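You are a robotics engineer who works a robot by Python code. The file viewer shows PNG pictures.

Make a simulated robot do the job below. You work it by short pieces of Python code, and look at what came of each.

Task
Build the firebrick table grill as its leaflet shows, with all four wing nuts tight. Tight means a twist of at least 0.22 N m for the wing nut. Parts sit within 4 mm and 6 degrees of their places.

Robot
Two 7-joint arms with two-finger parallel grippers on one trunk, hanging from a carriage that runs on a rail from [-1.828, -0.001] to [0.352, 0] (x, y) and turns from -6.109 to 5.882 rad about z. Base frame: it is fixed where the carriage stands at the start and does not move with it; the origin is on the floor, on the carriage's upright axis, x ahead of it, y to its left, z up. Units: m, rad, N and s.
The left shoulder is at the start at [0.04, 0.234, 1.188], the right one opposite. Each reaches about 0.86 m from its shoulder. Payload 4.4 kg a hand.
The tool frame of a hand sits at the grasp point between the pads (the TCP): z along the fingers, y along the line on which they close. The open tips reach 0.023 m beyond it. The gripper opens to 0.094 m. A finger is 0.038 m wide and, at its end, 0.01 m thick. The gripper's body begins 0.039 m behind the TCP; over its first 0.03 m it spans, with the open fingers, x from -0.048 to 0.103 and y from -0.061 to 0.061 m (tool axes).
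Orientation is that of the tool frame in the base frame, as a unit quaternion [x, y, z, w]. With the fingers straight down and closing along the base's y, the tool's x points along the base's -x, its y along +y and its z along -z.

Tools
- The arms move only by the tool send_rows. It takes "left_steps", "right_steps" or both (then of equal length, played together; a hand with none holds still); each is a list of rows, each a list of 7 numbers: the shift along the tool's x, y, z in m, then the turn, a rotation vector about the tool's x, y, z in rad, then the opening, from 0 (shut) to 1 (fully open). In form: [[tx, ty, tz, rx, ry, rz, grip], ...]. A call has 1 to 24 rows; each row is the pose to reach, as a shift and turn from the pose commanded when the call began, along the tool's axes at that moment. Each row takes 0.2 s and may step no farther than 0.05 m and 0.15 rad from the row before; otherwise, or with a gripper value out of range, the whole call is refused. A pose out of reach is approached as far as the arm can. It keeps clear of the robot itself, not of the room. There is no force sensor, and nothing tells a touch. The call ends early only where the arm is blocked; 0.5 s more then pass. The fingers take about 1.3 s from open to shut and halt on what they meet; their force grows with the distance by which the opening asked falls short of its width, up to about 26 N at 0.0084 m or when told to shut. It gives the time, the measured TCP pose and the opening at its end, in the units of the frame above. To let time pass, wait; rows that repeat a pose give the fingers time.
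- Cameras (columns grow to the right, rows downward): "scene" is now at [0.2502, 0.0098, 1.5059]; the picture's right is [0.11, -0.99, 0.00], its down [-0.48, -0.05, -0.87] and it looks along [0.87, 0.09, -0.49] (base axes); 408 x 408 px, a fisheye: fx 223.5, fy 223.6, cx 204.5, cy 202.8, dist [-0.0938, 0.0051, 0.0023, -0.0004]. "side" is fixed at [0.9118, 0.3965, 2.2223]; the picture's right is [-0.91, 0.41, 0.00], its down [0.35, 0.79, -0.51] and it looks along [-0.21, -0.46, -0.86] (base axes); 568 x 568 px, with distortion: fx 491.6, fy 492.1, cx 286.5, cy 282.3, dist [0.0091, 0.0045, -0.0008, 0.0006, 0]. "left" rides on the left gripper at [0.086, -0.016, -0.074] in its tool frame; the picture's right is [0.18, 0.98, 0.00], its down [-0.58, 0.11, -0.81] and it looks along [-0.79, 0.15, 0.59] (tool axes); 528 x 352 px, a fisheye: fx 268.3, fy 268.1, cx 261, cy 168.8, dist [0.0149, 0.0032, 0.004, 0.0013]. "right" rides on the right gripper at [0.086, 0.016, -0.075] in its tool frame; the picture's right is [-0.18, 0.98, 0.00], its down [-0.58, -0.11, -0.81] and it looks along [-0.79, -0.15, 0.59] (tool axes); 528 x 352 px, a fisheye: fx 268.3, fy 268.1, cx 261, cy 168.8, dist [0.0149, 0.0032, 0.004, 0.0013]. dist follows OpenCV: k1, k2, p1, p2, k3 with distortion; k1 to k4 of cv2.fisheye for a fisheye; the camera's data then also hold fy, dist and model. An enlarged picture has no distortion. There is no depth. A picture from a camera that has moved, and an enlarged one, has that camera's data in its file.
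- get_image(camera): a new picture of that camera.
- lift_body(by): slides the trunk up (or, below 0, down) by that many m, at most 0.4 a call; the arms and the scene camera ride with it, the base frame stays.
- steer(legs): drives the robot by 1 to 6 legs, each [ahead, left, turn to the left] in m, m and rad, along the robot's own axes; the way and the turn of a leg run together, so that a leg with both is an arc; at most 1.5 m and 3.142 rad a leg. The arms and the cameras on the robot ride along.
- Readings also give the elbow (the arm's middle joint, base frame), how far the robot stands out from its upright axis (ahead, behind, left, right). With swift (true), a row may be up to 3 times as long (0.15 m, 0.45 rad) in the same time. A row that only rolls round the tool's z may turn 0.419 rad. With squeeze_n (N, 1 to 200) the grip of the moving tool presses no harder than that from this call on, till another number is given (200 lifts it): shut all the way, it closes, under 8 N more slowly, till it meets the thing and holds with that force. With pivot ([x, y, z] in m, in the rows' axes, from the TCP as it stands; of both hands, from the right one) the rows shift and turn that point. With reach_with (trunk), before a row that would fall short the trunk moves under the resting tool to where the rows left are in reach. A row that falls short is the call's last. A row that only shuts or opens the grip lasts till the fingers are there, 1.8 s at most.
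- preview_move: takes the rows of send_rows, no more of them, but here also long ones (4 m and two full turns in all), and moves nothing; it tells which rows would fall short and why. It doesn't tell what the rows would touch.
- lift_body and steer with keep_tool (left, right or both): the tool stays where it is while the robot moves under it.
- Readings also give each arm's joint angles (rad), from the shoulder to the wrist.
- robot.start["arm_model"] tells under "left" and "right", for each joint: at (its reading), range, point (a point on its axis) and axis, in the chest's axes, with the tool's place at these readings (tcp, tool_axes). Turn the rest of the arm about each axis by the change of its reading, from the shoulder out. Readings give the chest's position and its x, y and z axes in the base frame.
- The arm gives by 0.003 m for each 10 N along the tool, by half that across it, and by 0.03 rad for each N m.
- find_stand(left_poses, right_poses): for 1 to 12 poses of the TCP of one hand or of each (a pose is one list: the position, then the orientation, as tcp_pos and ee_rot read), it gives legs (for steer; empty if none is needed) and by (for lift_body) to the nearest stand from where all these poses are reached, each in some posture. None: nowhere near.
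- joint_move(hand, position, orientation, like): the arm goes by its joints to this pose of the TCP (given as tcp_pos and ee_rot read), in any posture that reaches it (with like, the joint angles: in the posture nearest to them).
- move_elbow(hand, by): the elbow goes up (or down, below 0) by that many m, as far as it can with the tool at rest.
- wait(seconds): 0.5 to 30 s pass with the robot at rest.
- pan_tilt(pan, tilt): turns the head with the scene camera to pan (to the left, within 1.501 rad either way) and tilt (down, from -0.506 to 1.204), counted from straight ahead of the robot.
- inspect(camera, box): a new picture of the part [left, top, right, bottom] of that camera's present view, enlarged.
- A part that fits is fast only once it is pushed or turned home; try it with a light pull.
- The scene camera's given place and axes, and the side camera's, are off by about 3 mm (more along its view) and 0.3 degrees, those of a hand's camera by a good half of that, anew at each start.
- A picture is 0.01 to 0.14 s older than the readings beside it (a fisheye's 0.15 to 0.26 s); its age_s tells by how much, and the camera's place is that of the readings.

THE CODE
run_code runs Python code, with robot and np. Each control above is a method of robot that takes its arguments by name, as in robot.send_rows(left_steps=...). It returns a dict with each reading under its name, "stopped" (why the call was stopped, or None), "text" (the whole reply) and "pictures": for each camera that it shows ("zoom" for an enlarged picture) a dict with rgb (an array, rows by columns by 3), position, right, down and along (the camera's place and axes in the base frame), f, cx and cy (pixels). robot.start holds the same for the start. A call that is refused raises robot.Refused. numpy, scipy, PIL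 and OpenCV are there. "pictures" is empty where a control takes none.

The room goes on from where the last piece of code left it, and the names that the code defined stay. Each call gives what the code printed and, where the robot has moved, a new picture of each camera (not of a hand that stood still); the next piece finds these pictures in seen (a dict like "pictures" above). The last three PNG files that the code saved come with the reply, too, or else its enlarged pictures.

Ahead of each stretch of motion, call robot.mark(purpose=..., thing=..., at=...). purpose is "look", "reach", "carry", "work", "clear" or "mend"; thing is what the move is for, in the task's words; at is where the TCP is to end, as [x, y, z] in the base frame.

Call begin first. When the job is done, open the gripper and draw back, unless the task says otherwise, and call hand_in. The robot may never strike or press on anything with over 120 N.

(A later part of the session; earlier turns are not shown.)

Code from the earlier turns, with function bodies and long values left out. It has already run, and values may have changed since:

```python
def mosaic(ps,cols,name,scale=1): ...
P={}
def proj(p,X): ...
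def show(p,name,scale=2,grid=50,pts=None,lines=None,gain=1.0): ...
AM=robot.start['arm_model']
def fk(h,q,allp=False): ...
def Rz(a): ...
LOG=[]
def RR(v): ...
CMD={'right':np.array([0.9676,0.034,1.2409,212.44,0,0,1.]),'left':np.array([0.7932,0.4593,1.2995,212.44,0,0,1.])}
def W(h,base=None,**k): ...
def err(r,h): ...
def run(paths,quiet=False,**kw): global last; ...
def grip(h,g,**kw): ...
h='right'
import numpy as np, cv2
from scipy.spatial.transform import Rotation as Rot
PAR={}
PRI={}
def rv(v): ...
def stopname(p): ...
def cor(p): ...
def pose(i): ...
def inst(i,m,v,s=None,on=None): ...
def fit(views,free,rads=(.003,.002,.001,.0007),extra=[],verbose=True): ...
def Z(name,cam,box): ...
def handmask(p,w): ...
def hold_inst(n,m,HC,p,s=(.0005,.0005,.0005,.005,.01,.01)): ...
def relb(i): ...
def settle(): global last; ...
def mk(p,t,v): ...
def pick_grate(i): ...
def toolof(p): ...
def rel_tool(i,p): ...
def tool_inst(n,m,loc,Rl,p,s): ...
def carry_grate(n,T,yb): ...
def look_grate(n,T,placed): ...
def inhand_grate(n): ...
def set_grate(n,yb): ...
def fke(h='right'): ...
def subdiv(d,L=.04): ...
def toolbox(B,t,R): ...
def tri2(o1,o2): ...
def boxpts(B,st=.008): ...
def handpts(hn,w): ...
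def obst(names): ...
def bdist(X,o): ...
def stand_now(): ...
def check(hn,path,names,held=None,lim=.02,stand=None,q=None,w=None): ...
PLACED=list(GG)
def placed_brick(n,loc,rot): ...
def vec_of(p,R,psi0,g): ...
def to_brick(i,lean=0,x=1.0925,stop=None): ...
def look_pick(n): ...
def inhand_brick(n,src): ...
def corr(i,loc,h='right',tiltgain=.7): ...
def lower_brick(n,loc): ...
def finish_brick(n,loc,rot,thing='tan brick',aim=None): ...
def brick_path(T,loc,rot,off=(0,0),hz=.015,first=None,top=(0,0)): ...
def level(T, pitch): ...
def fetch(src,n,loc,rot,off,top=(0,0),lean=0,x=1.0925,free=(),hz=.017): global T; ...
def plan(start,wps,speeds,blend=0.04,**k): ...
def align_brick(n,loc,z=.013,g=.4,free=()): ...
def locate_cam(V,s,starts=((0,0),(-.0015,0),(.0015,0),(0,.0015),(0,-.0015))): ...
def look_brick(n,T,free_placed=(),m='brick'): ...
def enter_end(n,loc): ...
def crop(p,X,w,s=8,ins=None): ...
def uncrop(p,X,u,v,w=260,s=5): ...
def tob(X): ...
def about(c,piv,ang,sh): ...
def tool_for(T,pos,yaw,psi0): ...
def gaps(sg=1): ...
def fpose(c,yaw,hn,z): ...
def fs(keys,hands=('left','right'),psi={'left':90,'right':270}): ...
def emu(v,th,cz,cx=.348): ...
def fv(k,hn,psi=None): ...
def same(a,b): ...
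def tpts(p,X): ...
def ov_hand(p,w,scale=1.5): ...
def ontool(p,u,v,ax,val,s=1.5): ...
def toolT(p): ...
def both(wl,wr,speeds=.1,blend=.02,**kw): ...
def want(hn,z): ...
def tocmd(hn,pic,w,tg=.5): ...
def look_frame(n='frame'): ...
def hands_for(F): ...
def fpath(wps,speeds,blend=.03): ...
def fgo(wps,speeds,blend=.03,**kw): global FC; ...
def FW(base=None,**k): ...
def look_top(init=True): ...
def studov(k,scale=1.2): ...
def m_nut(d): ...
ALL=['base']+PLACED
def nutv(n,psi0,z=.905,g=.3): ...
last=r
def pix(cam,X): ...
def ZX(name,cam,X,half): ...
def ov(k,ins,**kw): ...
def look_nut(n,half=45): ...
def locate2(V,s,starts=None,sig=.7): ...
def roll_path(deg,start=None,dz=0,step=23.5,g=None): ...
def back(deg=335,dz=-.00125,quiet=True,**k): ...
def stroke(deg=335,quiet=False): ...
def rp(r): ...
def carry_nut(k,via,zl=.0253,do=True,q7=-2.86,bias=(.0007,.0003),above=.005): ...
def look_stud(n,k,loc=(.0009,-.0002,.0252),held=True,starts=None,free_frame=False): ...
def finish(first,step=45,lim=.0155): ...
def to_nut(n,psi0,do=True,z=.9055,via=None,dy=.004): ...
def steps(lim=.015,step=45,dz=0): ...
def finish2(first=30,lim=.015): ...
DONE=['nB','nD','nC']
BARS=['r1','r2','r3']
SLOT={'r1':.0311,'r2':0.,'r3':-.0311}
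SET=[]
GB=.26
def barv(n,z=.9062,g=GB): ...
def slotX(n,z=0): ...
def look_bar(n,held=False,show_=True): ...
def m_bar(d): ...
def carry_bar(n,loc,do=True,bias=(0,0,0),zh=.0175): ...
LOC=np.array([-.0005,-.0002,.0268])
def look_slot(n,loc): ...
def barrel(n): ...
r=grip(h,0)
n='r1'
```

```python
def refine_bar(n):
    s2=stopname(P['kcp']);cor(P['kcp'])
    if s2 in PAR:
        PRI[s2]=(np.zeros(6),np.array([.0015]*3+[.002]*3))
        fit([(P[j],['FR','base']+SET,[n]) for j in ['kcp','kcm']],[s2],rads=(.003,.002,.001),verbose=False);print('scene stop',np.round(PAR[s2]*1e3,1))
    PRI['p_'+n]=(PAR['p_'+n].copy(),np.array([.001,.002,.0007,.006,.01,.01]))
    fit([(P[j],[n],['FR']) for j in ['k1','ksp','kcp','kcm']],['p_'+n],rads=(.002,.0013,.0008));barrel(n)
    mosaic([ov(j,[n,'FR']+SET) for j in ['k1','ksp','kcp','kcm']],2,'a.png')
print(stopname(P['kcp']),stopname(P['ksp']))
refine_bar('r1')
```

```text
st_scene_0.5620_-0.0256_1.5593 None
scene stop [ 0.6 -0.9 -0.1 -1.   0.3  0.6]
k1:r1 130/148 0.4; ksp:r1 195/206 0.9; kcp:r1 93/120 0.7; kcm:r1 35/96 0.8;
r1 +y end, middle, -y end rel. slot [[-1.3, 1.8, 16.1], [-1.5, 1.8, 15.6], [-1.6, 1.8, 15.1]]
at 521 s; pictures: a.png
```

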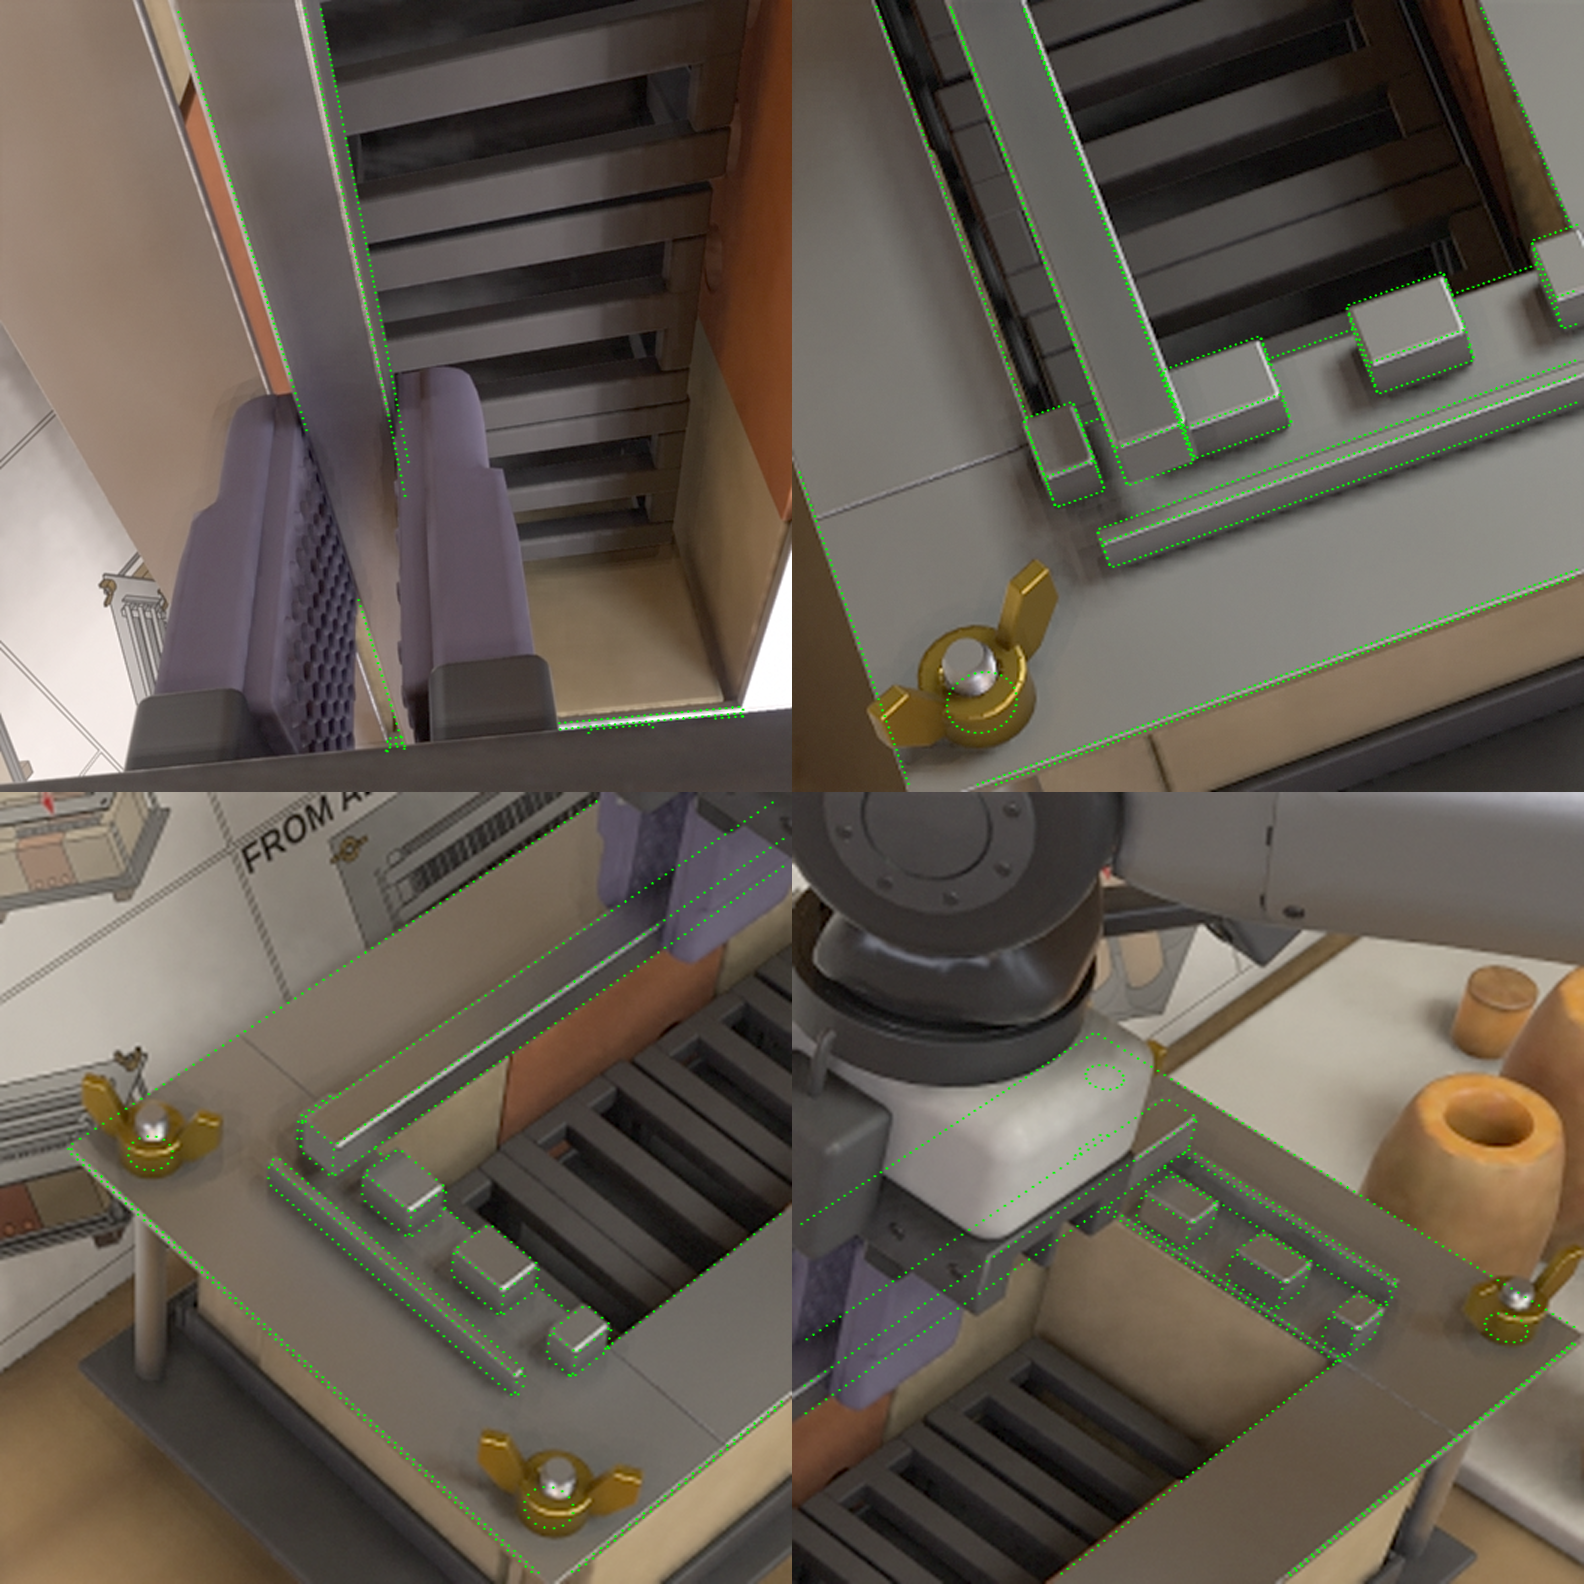

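```python
a=W(h,dx=.0009,dy=-.0012,dz=-.003,dpsi=-.05);b=W(h,a,dz=-.003);c=W(h,a,dz=-.007)
run({h:np.array([a,b,c])});settle()
def look_slot2(n,loc):
    _m=globals()['mosaic'];globals()['mosaic']=lambda *a,**k:None
    try: look_slot(n,loc)
    finally: globals()['mosaic']=_m
    refine_bar(n)
LOC=np.array([.0003,-.0002,.0266])
look_slot2('r1',LOC)
```

```text
t=522.1 n=3 right cmd [  0.8657  -0.4926   1.0277 268.5116   0.      -0.05     0.    ] err mm [-2.3 -0.4 -0.9] deg [0.16 0.05 0.35] w 0.0117 q [1.133, 1.461, -1.311, 1.656, 1.511, -1.398, -1.189] el [0.5538, -0.5767, 1.2472] chest 1.2701
[(893, [0.0, -1.0, -1.3]), (850, [0.7, -2.0, -0.9]), (809, [0.7, -2.0, -0.5])]
true-cmd [-0.6  0.2  0.1] [0.25 0.42 0.16] fk [-2.3  1.8  0.2]
r1 +y end, middle, -y end rel. slot [[-0.2, -1.6, 7.1], [0.2, -1.6, 6.3], [0.6, -1.6, 5.4]]
k1:r1 103/150 0.1;
r1 +y end, middle, -y end rel. slot [[-0.1, -1.6, 7.2], [0.4, -1.6, 6.3], [0.9, -1.6, 5.3]]
scene stop [ 1.1 -0.2 -0.5 -0.1 -0.4  0.4]
k1:r1 122/149 0.2; ksp:r1 164/167 0.6; kcp:r1 76/117 0.8; kcm:r1 28/96 0.6;
r1 +y end, middle, -y end rel. slot [[-0.5, -1.3, 5.7], [0.3, -1.3, 5.8], [1.0, -1.3, 6.0]]
at 523 s; pictures: scene, right, side, a.png
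```

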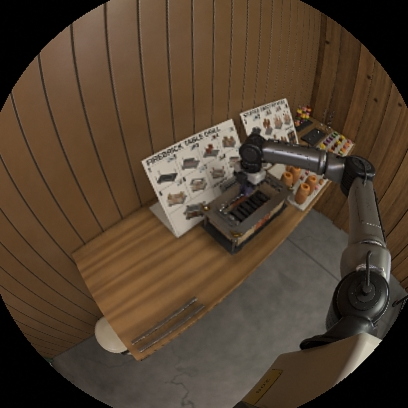

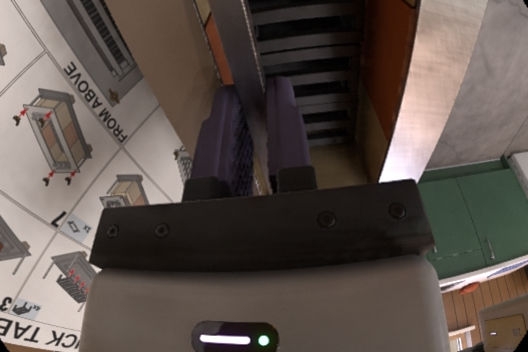

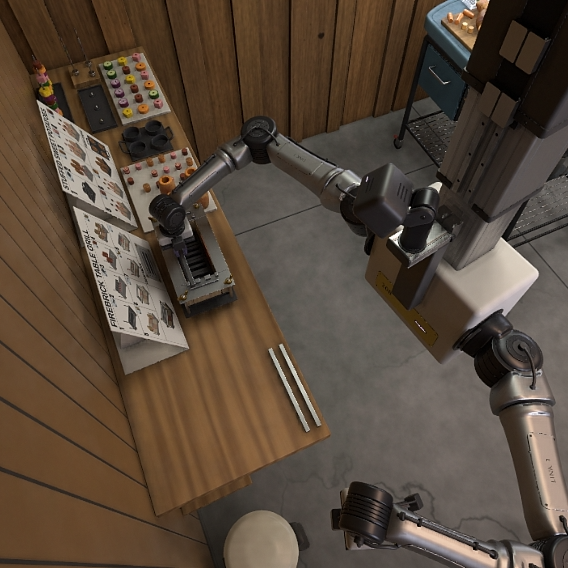

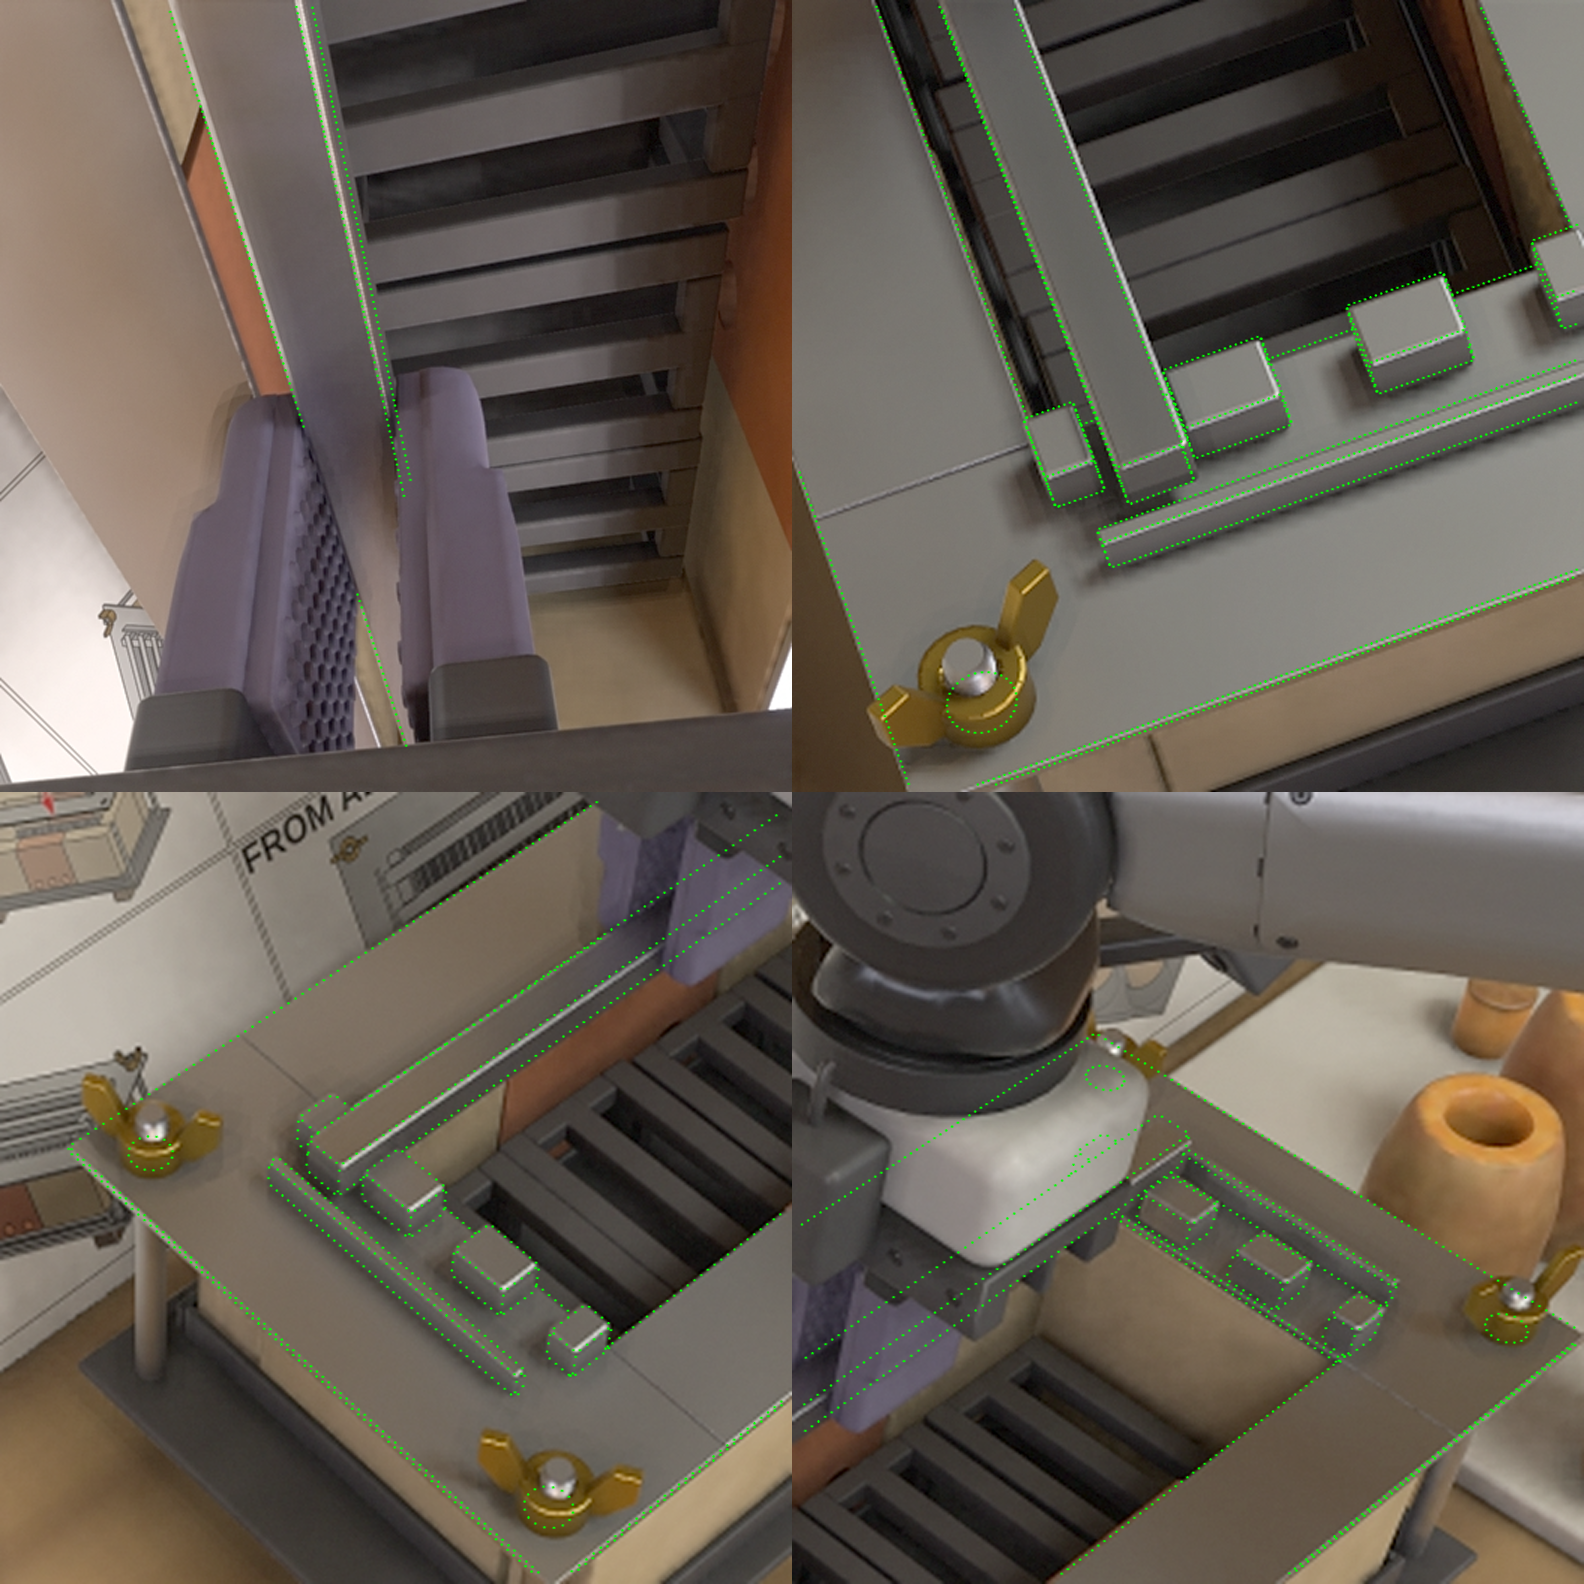

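```python
def next_bar(n,do=True):
    v=barv(n);a=W(h,g=GB)
    wps=[W(h,a,z=1.066),W(h,v,x=v[0]+.3*(a[0]-v[0]),y=-.22,z=1.06),W(h,v,z=.965),v]
    path=np.vstack([a,plan(a,wps,[.12,.24,.24,.08],[.015,.08,.025])])
    check(h,path[2:],ALL+DONE+[m for m in BARS if m!=n],lim=.02)
    if do:
        mk('clear','grill bar',wps[0]);run({h:path[:1]},quiet=True)
        mk('reach','grill bar',v);run({h:path[1:]});settle();look_bar(n)
    return path
a=W(h,dy=.001,dz=-.004,dpsi=-.15);b=W(h,a,dz=-.003)
run({h:np.array([a,b])});settle()
look_slot2('r1',LOC)
p=next_bar('r2',do=False)
```

```text
t=523.2 n=2 right cmd [  0.8657  -0.4916   1.0207 268.3616   0.      -0.05     0.    ] err mm [-2.1  0.6  2.4] deg [0.16 0.21 0.02] w 0.0117 q [1.124, 1.454, -1.314, 1.648, 1.508, -1.389, -1.182] el [0.5555, -0.5754, 1.2453] chest 1.2703
[(792, [-1.0, -1.4, -0.0]), (792, [-1.0, -1.4, -0.1]), (790, [-0.4, -1.2, -0.2])]
true-cmd [-0.  -1.2  2.7] [-0.08  0.3   0.01] fk [-1.1  0.3  1.6]
r1 +y end, middle, -y end rel. slot [[1.4, -2.0, 2.5], [0.9, -2.0, 1.9], [0.3, -2.0, 1.2]]
k1:r1 125/149 0.9;
r1 +y end, middle, -y end rel. slot [[1.7, -2.0, 2.5], [0.9, -2.0, 2.0], [0.1, -2.0, 1.4]]
scene stop [ 1.  -0.4 -0.1 -0.2 -0.2  0.7]
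k1:r1 130/148 0.6; ksp:r1 213/220 0.8; kcp:r1 80/117 0.9; kcm:r1 33/92 0.8;
r1 +y end, middle, -y end rel. slot [[2.0, -1.5, 0.8], [0.8, -1.5, 1.4], [-0.4, -1.5, 1.9]]
ikerr 0.000 q [ 1.    0.53 -1.54  2.03  1.01 -1.56  0.1 ] n 16 ['fing-table 3@15', 'fing-r3 6@15', 'elbow-nA 16@15']
at 524 s; pictures: scene, right, side, a.png
```

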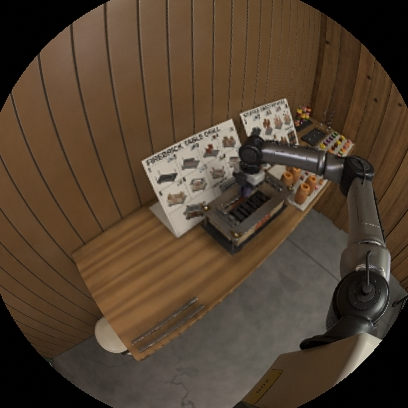

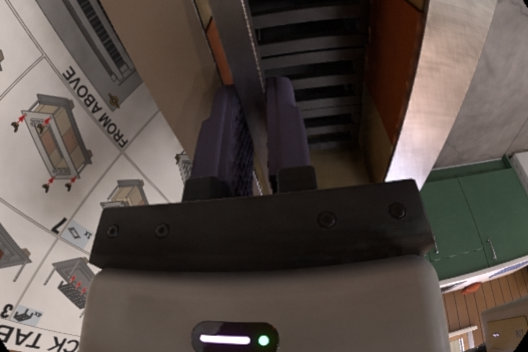

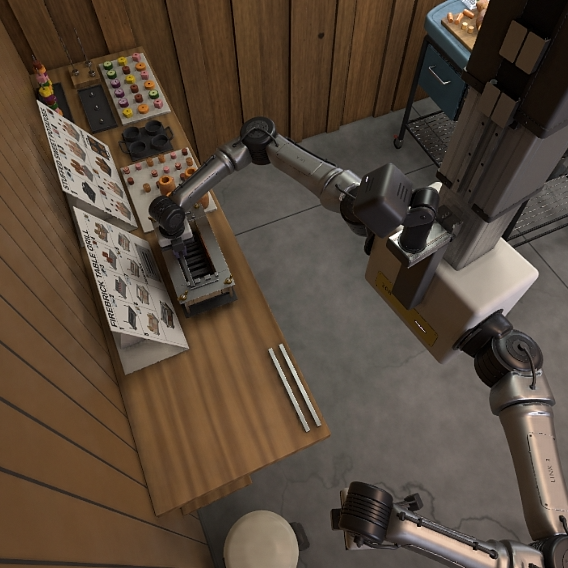

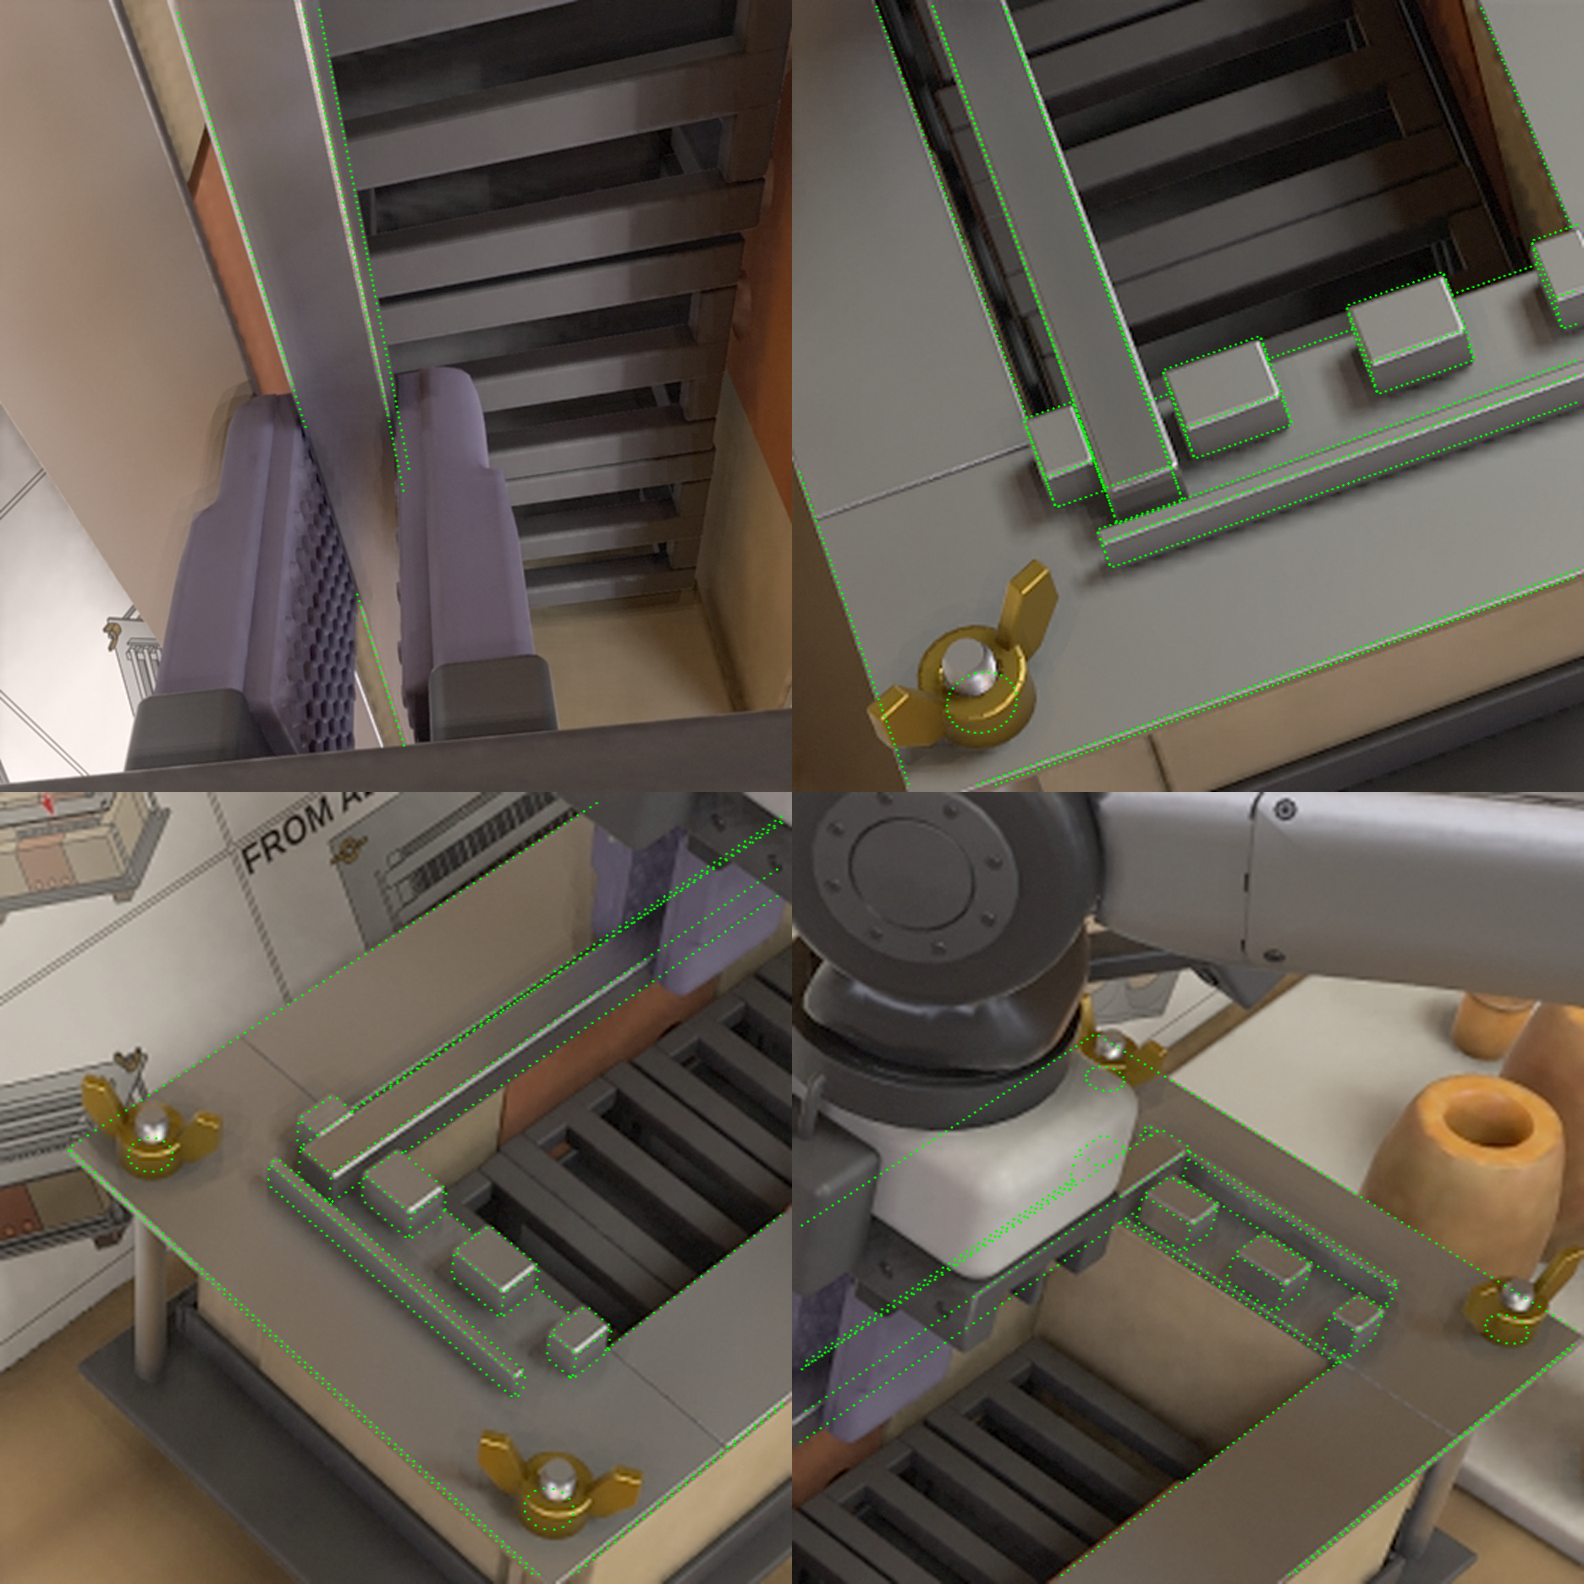

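```python
st=stand_now();print(st)
q=np.array(last['right_joint angles'])
for n in BARS:
    if n=='r1': v=np.r_[.7627,-.0096,.9062,270,0,-.05,GB]
    else: v=barv(n)
    a=W(h,g=GB);wps=[W(h,a,z=1.066),W(h,v,x=v[0]+.3*(a[0]-v[0]),y=-.22,z=1.06),W(h,v,z=.965),v]
    path=plan(a,wps,[.12,.24,.24,.08],[.015,.08,.025])
    qq=check(h,path[2:],ALL+DONE,lim=.05)
    pts=fk(h,qq,True)[2]@Rz(st[1]).T+[st[0],0,st[2]];print(n,np.round(pts[3:6],3).tolist())
for r_ in LOG[-400:]:
    if 'right_elbow' in r_ and r_['right_elbow'][2]<1.17: print(r_['clock'],r_['right_elbow'],r_['right_tcp_pos'] if 'right_tcp_pos' in r_ else '',r_['chest position'])
print(pose('nA')[0])
```

```text
(0.3461, np.float64(0.16728595323962525), 1.2701)
ikerr 0.000 q [ 1.02  0.53 -1.51  1.94  1.05 -1.54  0.01] n 15 ['fing-table 3@14', 'fing-base 38@3', 'fing-B1 49@2', 'fing-FR 35@2', 'fing-nB 44@2', 'fing-nA 29@3', 'elbow-base 27@14', 'elbow-B3 49@14', 'elbow-FR 38@14', 'elbow-nA 22@14']
r1 [[0.738, -0.335, 1.095], [0.764, -0.231, 1.076], [0.763, -0.01, 1.068]]
ikerr 0.000 q [ 1.    0.53 -1.53  2.03  1.01 -1.56  0.09] n 15 ['fing-table 3@14', 'fing-base 31@3', 'fing-B3 49@3', 'fing-B1 49@2', 'fing-FR 35@2', 'fing-nA 25@3', 'elbow-base 22@14', 'elbow-B3 43@14', 'elbow-FR 33@14', 'elbow-nA 16@14']
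r2 [[0.733, -0.336, 1.087], [0.75, -0.23, 1.07], [0.729, -0.01, 1.068]]
ikerr 0.000 q [ 0.97  0.52 -1.56  2.12  0.98 -1.59  0.18] n 16 ['fing-table 3@15', 'fing-base 29@3', 'fing-B3 48@3', 'fing-B1 48@3', 'fing-FR 35@3', 'fing-nA 25@3', 'elbow-base 16@15', 'elbow-B3 38@15', 'elbow-FR 27@15', 'elbow-nA 9@15']
r3 [[0.729, -0.335, 1.079], [0.735, -0.227, 1.064], [0.695, -0.01, 1.068]]
22.7 [0.8163, -0.3712, 1.165] [0.8205, -0.0547, 0.9227] [0.3461, 0.0007, 1.2494]
24.1 [0.8146, -0.3717, 1.1645] [0.8207, -0.0558, 0.9221] [0.3461, 0.0006, 1.2494]
34.3 [0.8439, -0.296, 1.1387] [0.824, 0.0232, 0.9226] [0.3469, -0.0002, 1.2487]
35.9 [0.8434, -0.2988, 1.137] [0.8233, 0.0232, 0.9219] [0.3468, -0.0002, 1.2487]
46.5 [0.8516, -0.2225, 1.1196] [0.8197, 0.0996, 0.9198] [0.3459, -0.0004, 1.2514]
47.6 [0.8516, -0.2225, 1.1196] [0.8199, 0.0998, 0.9198] [0.3458, -0.0004, 1.2514]
60.7 [0.8519, -0.2848, 1.1581] [1.0908, -0.0632, 0.9632] [0.3459, -0.0003, 1.2515]
61.7 [0.8519, -0.2848, 1.1581] [1.0906, -0.0635, 0.9631] [0.3458, -0.0004, 1.2515]
211.1 [0.6593, -0.2622, 1.1488] [0.9623, -0.1381, 0.959] [0.3464, -0.001, 1.1618]
212.9 [0.6593, -0.2622, 1.1488] [0.96, -0.1373, 0.9583] [0.3459, -0.0009, 1.1618]
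214.4 [0.6554, -0.2809, 1.1245] [0.9576, -0.1597, 0.9189] [0.346, -0.0011, 1.1618]
214.9 [0.6554, -0.2809, 1.1245] [0.9574, -0.1594, 0.9187] [0.3459, -0.001, 1.1618]
215.9 [0.6553, -0.2764, 1.1165] [0.9574, -0.1615, 0.906] [0.3462, -0.0009, 1.1618]
216.4 [0.6553, -0.2764, 1.1165] [0.9571, -0.1616, 0.906] [0.3461, -0.0009, 1.1618]
217.6 [0.6553, -0.2764, 1.1165] [0.957, -0.1617, 0.906] [0.3459, -0.0009, 1.1618]
218.6 [0.6553, -0.2835, 1.1286] [0.9557, -0.161, 0.9247] [0.3449, -0.0003, 1.16]
219.1 [0.6553, -0.2835, 1.1286] [0.9559, -0.161, 0.9248] [0.345, -0.0002, 1.16]
515.7 [0.7459, -0.3333, 1.1115] [0.7629, -0.0108, 0.9069] [0.3462, 0.0001, 1.2694]
516.2 [0.7459, -0.3333, 1.1115] [0.763, -0.0109, 0.907] [0.3462, -0.0, 1.2694]
516.9 [0.7459, -0.3333, 1.1115] [0.763, -0.0109, 0.907] [0.3462, -0.0, 1.2694]
[ 0.7695 -0.3377  0.9951]
at 524 s; pictures: none, as the robot has not moved
```

```python
E_=np.array(last['right_elbow']);ZX('e1','side',E_,50);ZX('e2','scene',E_,45)
print(AM[h]['range'])
q=np.array(last['right_joint angles']);Rb=Rz(st[1]);pts=fk(h,q,True)[2]@Rb.T+[st[0],0,st[2]]
ax=np.cross(pts[3]-pts[1],pts[5]-pts[3]);ax/=np.linalg.norm(ax);print(ax,pts[3],E_)
import cv2
ims=[]
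for k in ['e1','e2']:
    im=np.array(show(P[k],None,792/P[k]['rgb'].shape[0])).copy();sc=792/P[k]['rgb'].shape[0]
    for s_ in np.arange(-.1,.101,.02):
        uv=np.array(proj(P[k],E_+s_*ax)).ravel()[:2]*sc;cv2.circle(im,(int(uv[0]),int(uv[1])),4 if abs(s_)>1e-6 else 8,(255,0,0) if s_>0 else (0,255,0),-1)
    ims.append(im)
from PIL import Image
Image.fromarray(np.hstack(ims)).save('a.png')
for dz in (0,.05,.08):
  for n in ['r2','r3']:
    s2=(st[0],st[1],st[2]+dz);v=barv(n);a=W(h,g=GB);wps=[W(h,a,z=1.066),W(h,v,x=v[0]+.3*(a[0]-v[0]),y=-.22,z=1.06),W(h,v,z=.965),v]
    path=plan(a,wps,[.12,.24,.24,.08],[.015,.08,.025]);qq=check(h,path[2:],['nA'],lim=.08,stand=s2)
    pp=fk(h,qq,True)[2]@Rb.T+[s2[0],0,s2[2]];a_=np.cross(pp[3]-pp[1],pp[5]-pp[3]);print(dz,n,np.round(pp[3],3),np.round(a_/np.linalg.norm(a_),2))
```

```text
[[-1.15192, 2.96706], [-0.40143, 2.56563], [-2.56563, 2.56563], [0.03491, 2.51327], [-2.86234, 2.86234], [-2.00713, 2.00713], [-3.00197, 3.00197]]
[0.1927 0.0024 0.9813] [ 0.5548 -0.5761  1.2454] [ 0.5555 -0.5754  1.2453]
ikerr 0.000 q [ 1.    0.53 -1.53  2.03  1.01 -1.56  0.09] n 15 ['body-table 65@14', 'fing-table 3@14', 'fing-nA 25@3', 'fore-nA 75@14', 'elbow-nA 16@14']
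0 r2 [ 0.733 -0.336  1.087] [0.52 0.06 0.85]
ikerr 0.000 q [ 0.97  0.52 -1.56  2.12  0.98 -1.59  0.18] n 16 ['body-table 65@15', 'fing-table 3@15', 'fing-nA 25@3', 'elbow-nA 9@15']
0 r3 [ 0.729 -0.335  1.079] [0.55 0.08 0.83]
ikerr 0.000 q [ 0.92  0.51 -1.56  1.94  0.93 -1.49  0.05] n 15 ['body-table 65@14', 'fing-table 3@14', 'fing-nA 25@3', 'elbow-nA 45@14']
0.05 r2 [ 0.718 -0.333  1.113] [0.6  0.09 0.8 ]
ikerr 0.000 q [ 0.89  0.51 -1.58  2.02  0.88 -1.52  0.13] n 16 ['body-table 65@15', 'fing-table 3@15', 'fing-nA 25@3', 'elbow-nA 39@15']
0.05 r3 [ 0.712 -0.334  1.104] [0.63 0.12 0.77]
ikerr 0.000 q [ 0.87  0.5  -1.57  1.87  0.88 -1.44  0.01] n 15 ['body-table 65@14', 'fing-table 3@14', 'fing-nA 25@3', 'elbow-nA 62@14']
0.08 r2 [ 0.709 -0.33   1.129] [0.63 0.11 0.77]
ikerr 0.000 q [ 0.84  0.5  -1.59  1.95  0.83 -1.48  0.09] n 16 ['body-table 65@15', 'fing-table 3@15', 'fing-nA 25@3', 'elbow-nA 58@15']
0.08 r3 [ 0.701 -0.332  1.12 ] [0.66 0.13 0.74]
at 524 s; pictures: a.png
```

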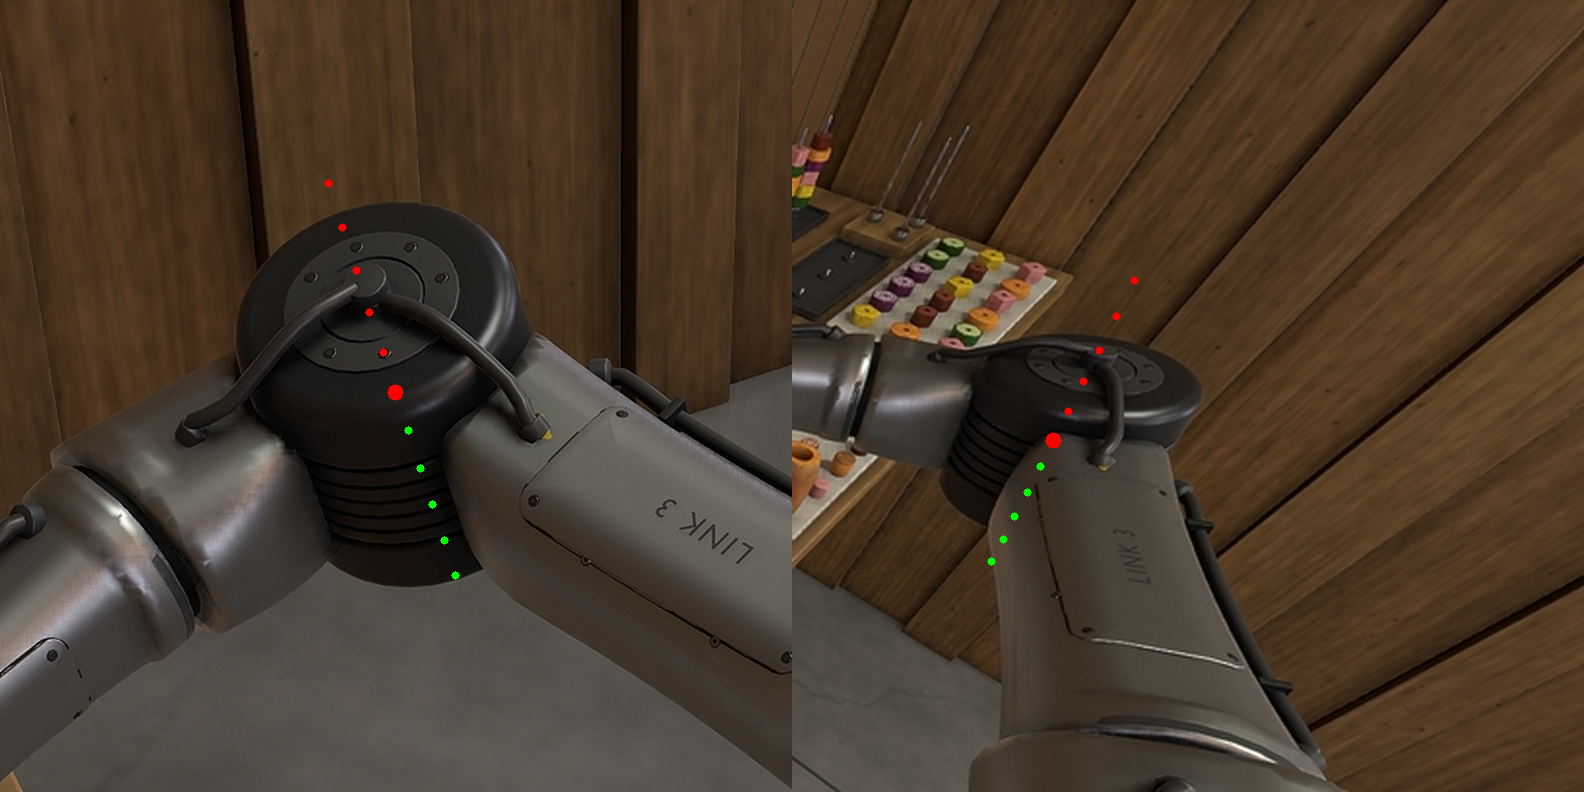

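```python
mk('clear','grill bar',W(h,dz=.06));grip(h,GB,quiet=True)
z0=last['chest position'][2]
r=robot.lift_body(by=.06);LOG.append(r);last=r;print(r['stopped'],r['chest position'][2]-z0)
for k in CMD: CMD[k][2]+=.06
print([np.round(err(r,k)[0],1) for k in CMD],fke())
SET.append('r1');ALL.append('r1') if 'r1' not in ALL else None
v=barv('r2');a=CMD[h].copy()
wps=[W(h,v,x=v[0]+.3*(a[0]-v[0]),y=-.22,z=1.065),W(h,v,z=.965),v]
path=plan(a,wps,[.24,.24,.08],[.08,.025])
q=check(h,path,ALL+DONE+['r3'],lim=.05)
print(len(path))
```

```text
None 0.05919999999999992
[array([ 0.8, -0. , -0.9]), array([-1.1, -0.4, -0.5])] [-1.6 -0.1 -0.8]
ikerr 0.000 q [ 0.96  0.51 -1.64  1.92  0.94 -1.43  0.07] n 16 ['fing-table 3@15', 'fing-base 38@4', 'fing-FR 45@3', 'fing-r1 46@2', 'fing-nA 34@4', 'fing-r3 6@15']
16
at 526 s; pictures: scene, right, left, side
```

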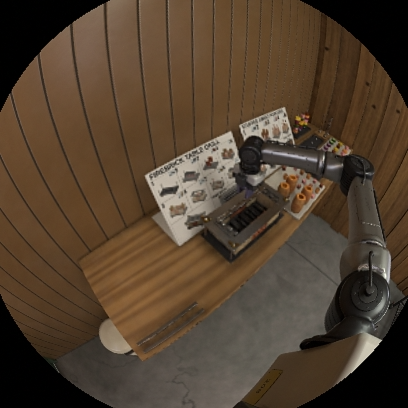

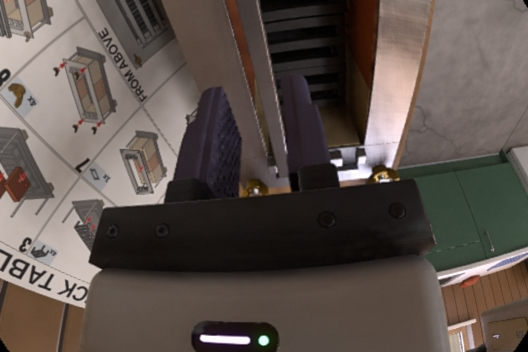

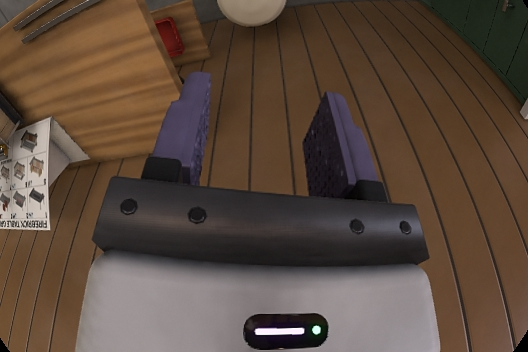

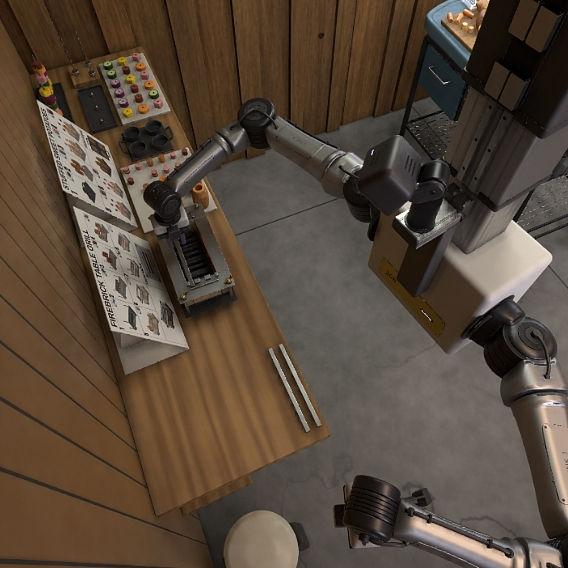

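```python
mk('reach','grill bar',v);run({h:path});settle();look_bar('r2')
```

```text
t=529.5 n=16 right cmd [  0.7287  -0.0096   0.9062 270.0659   0.      -0.05     0.26  ] err mm [-0.5 -1.5  0.8] deg [-0.16  0.05  0.02] w 0.0247 q [0.949, 0.511, -1.621, 1.923, 0.935, -1.442, 0.066] el [0.7219, -0.3336, 1.1285] chest 1.3296
true-cmd [-0.1 -1.8  2. ] [-0.06 -0.02  0.22] fk [-0.1 -2.   0.2] bar in tool [-1.8 -0.1 28.3]
at 530 s; pictures: scene, right, side, a.png
```

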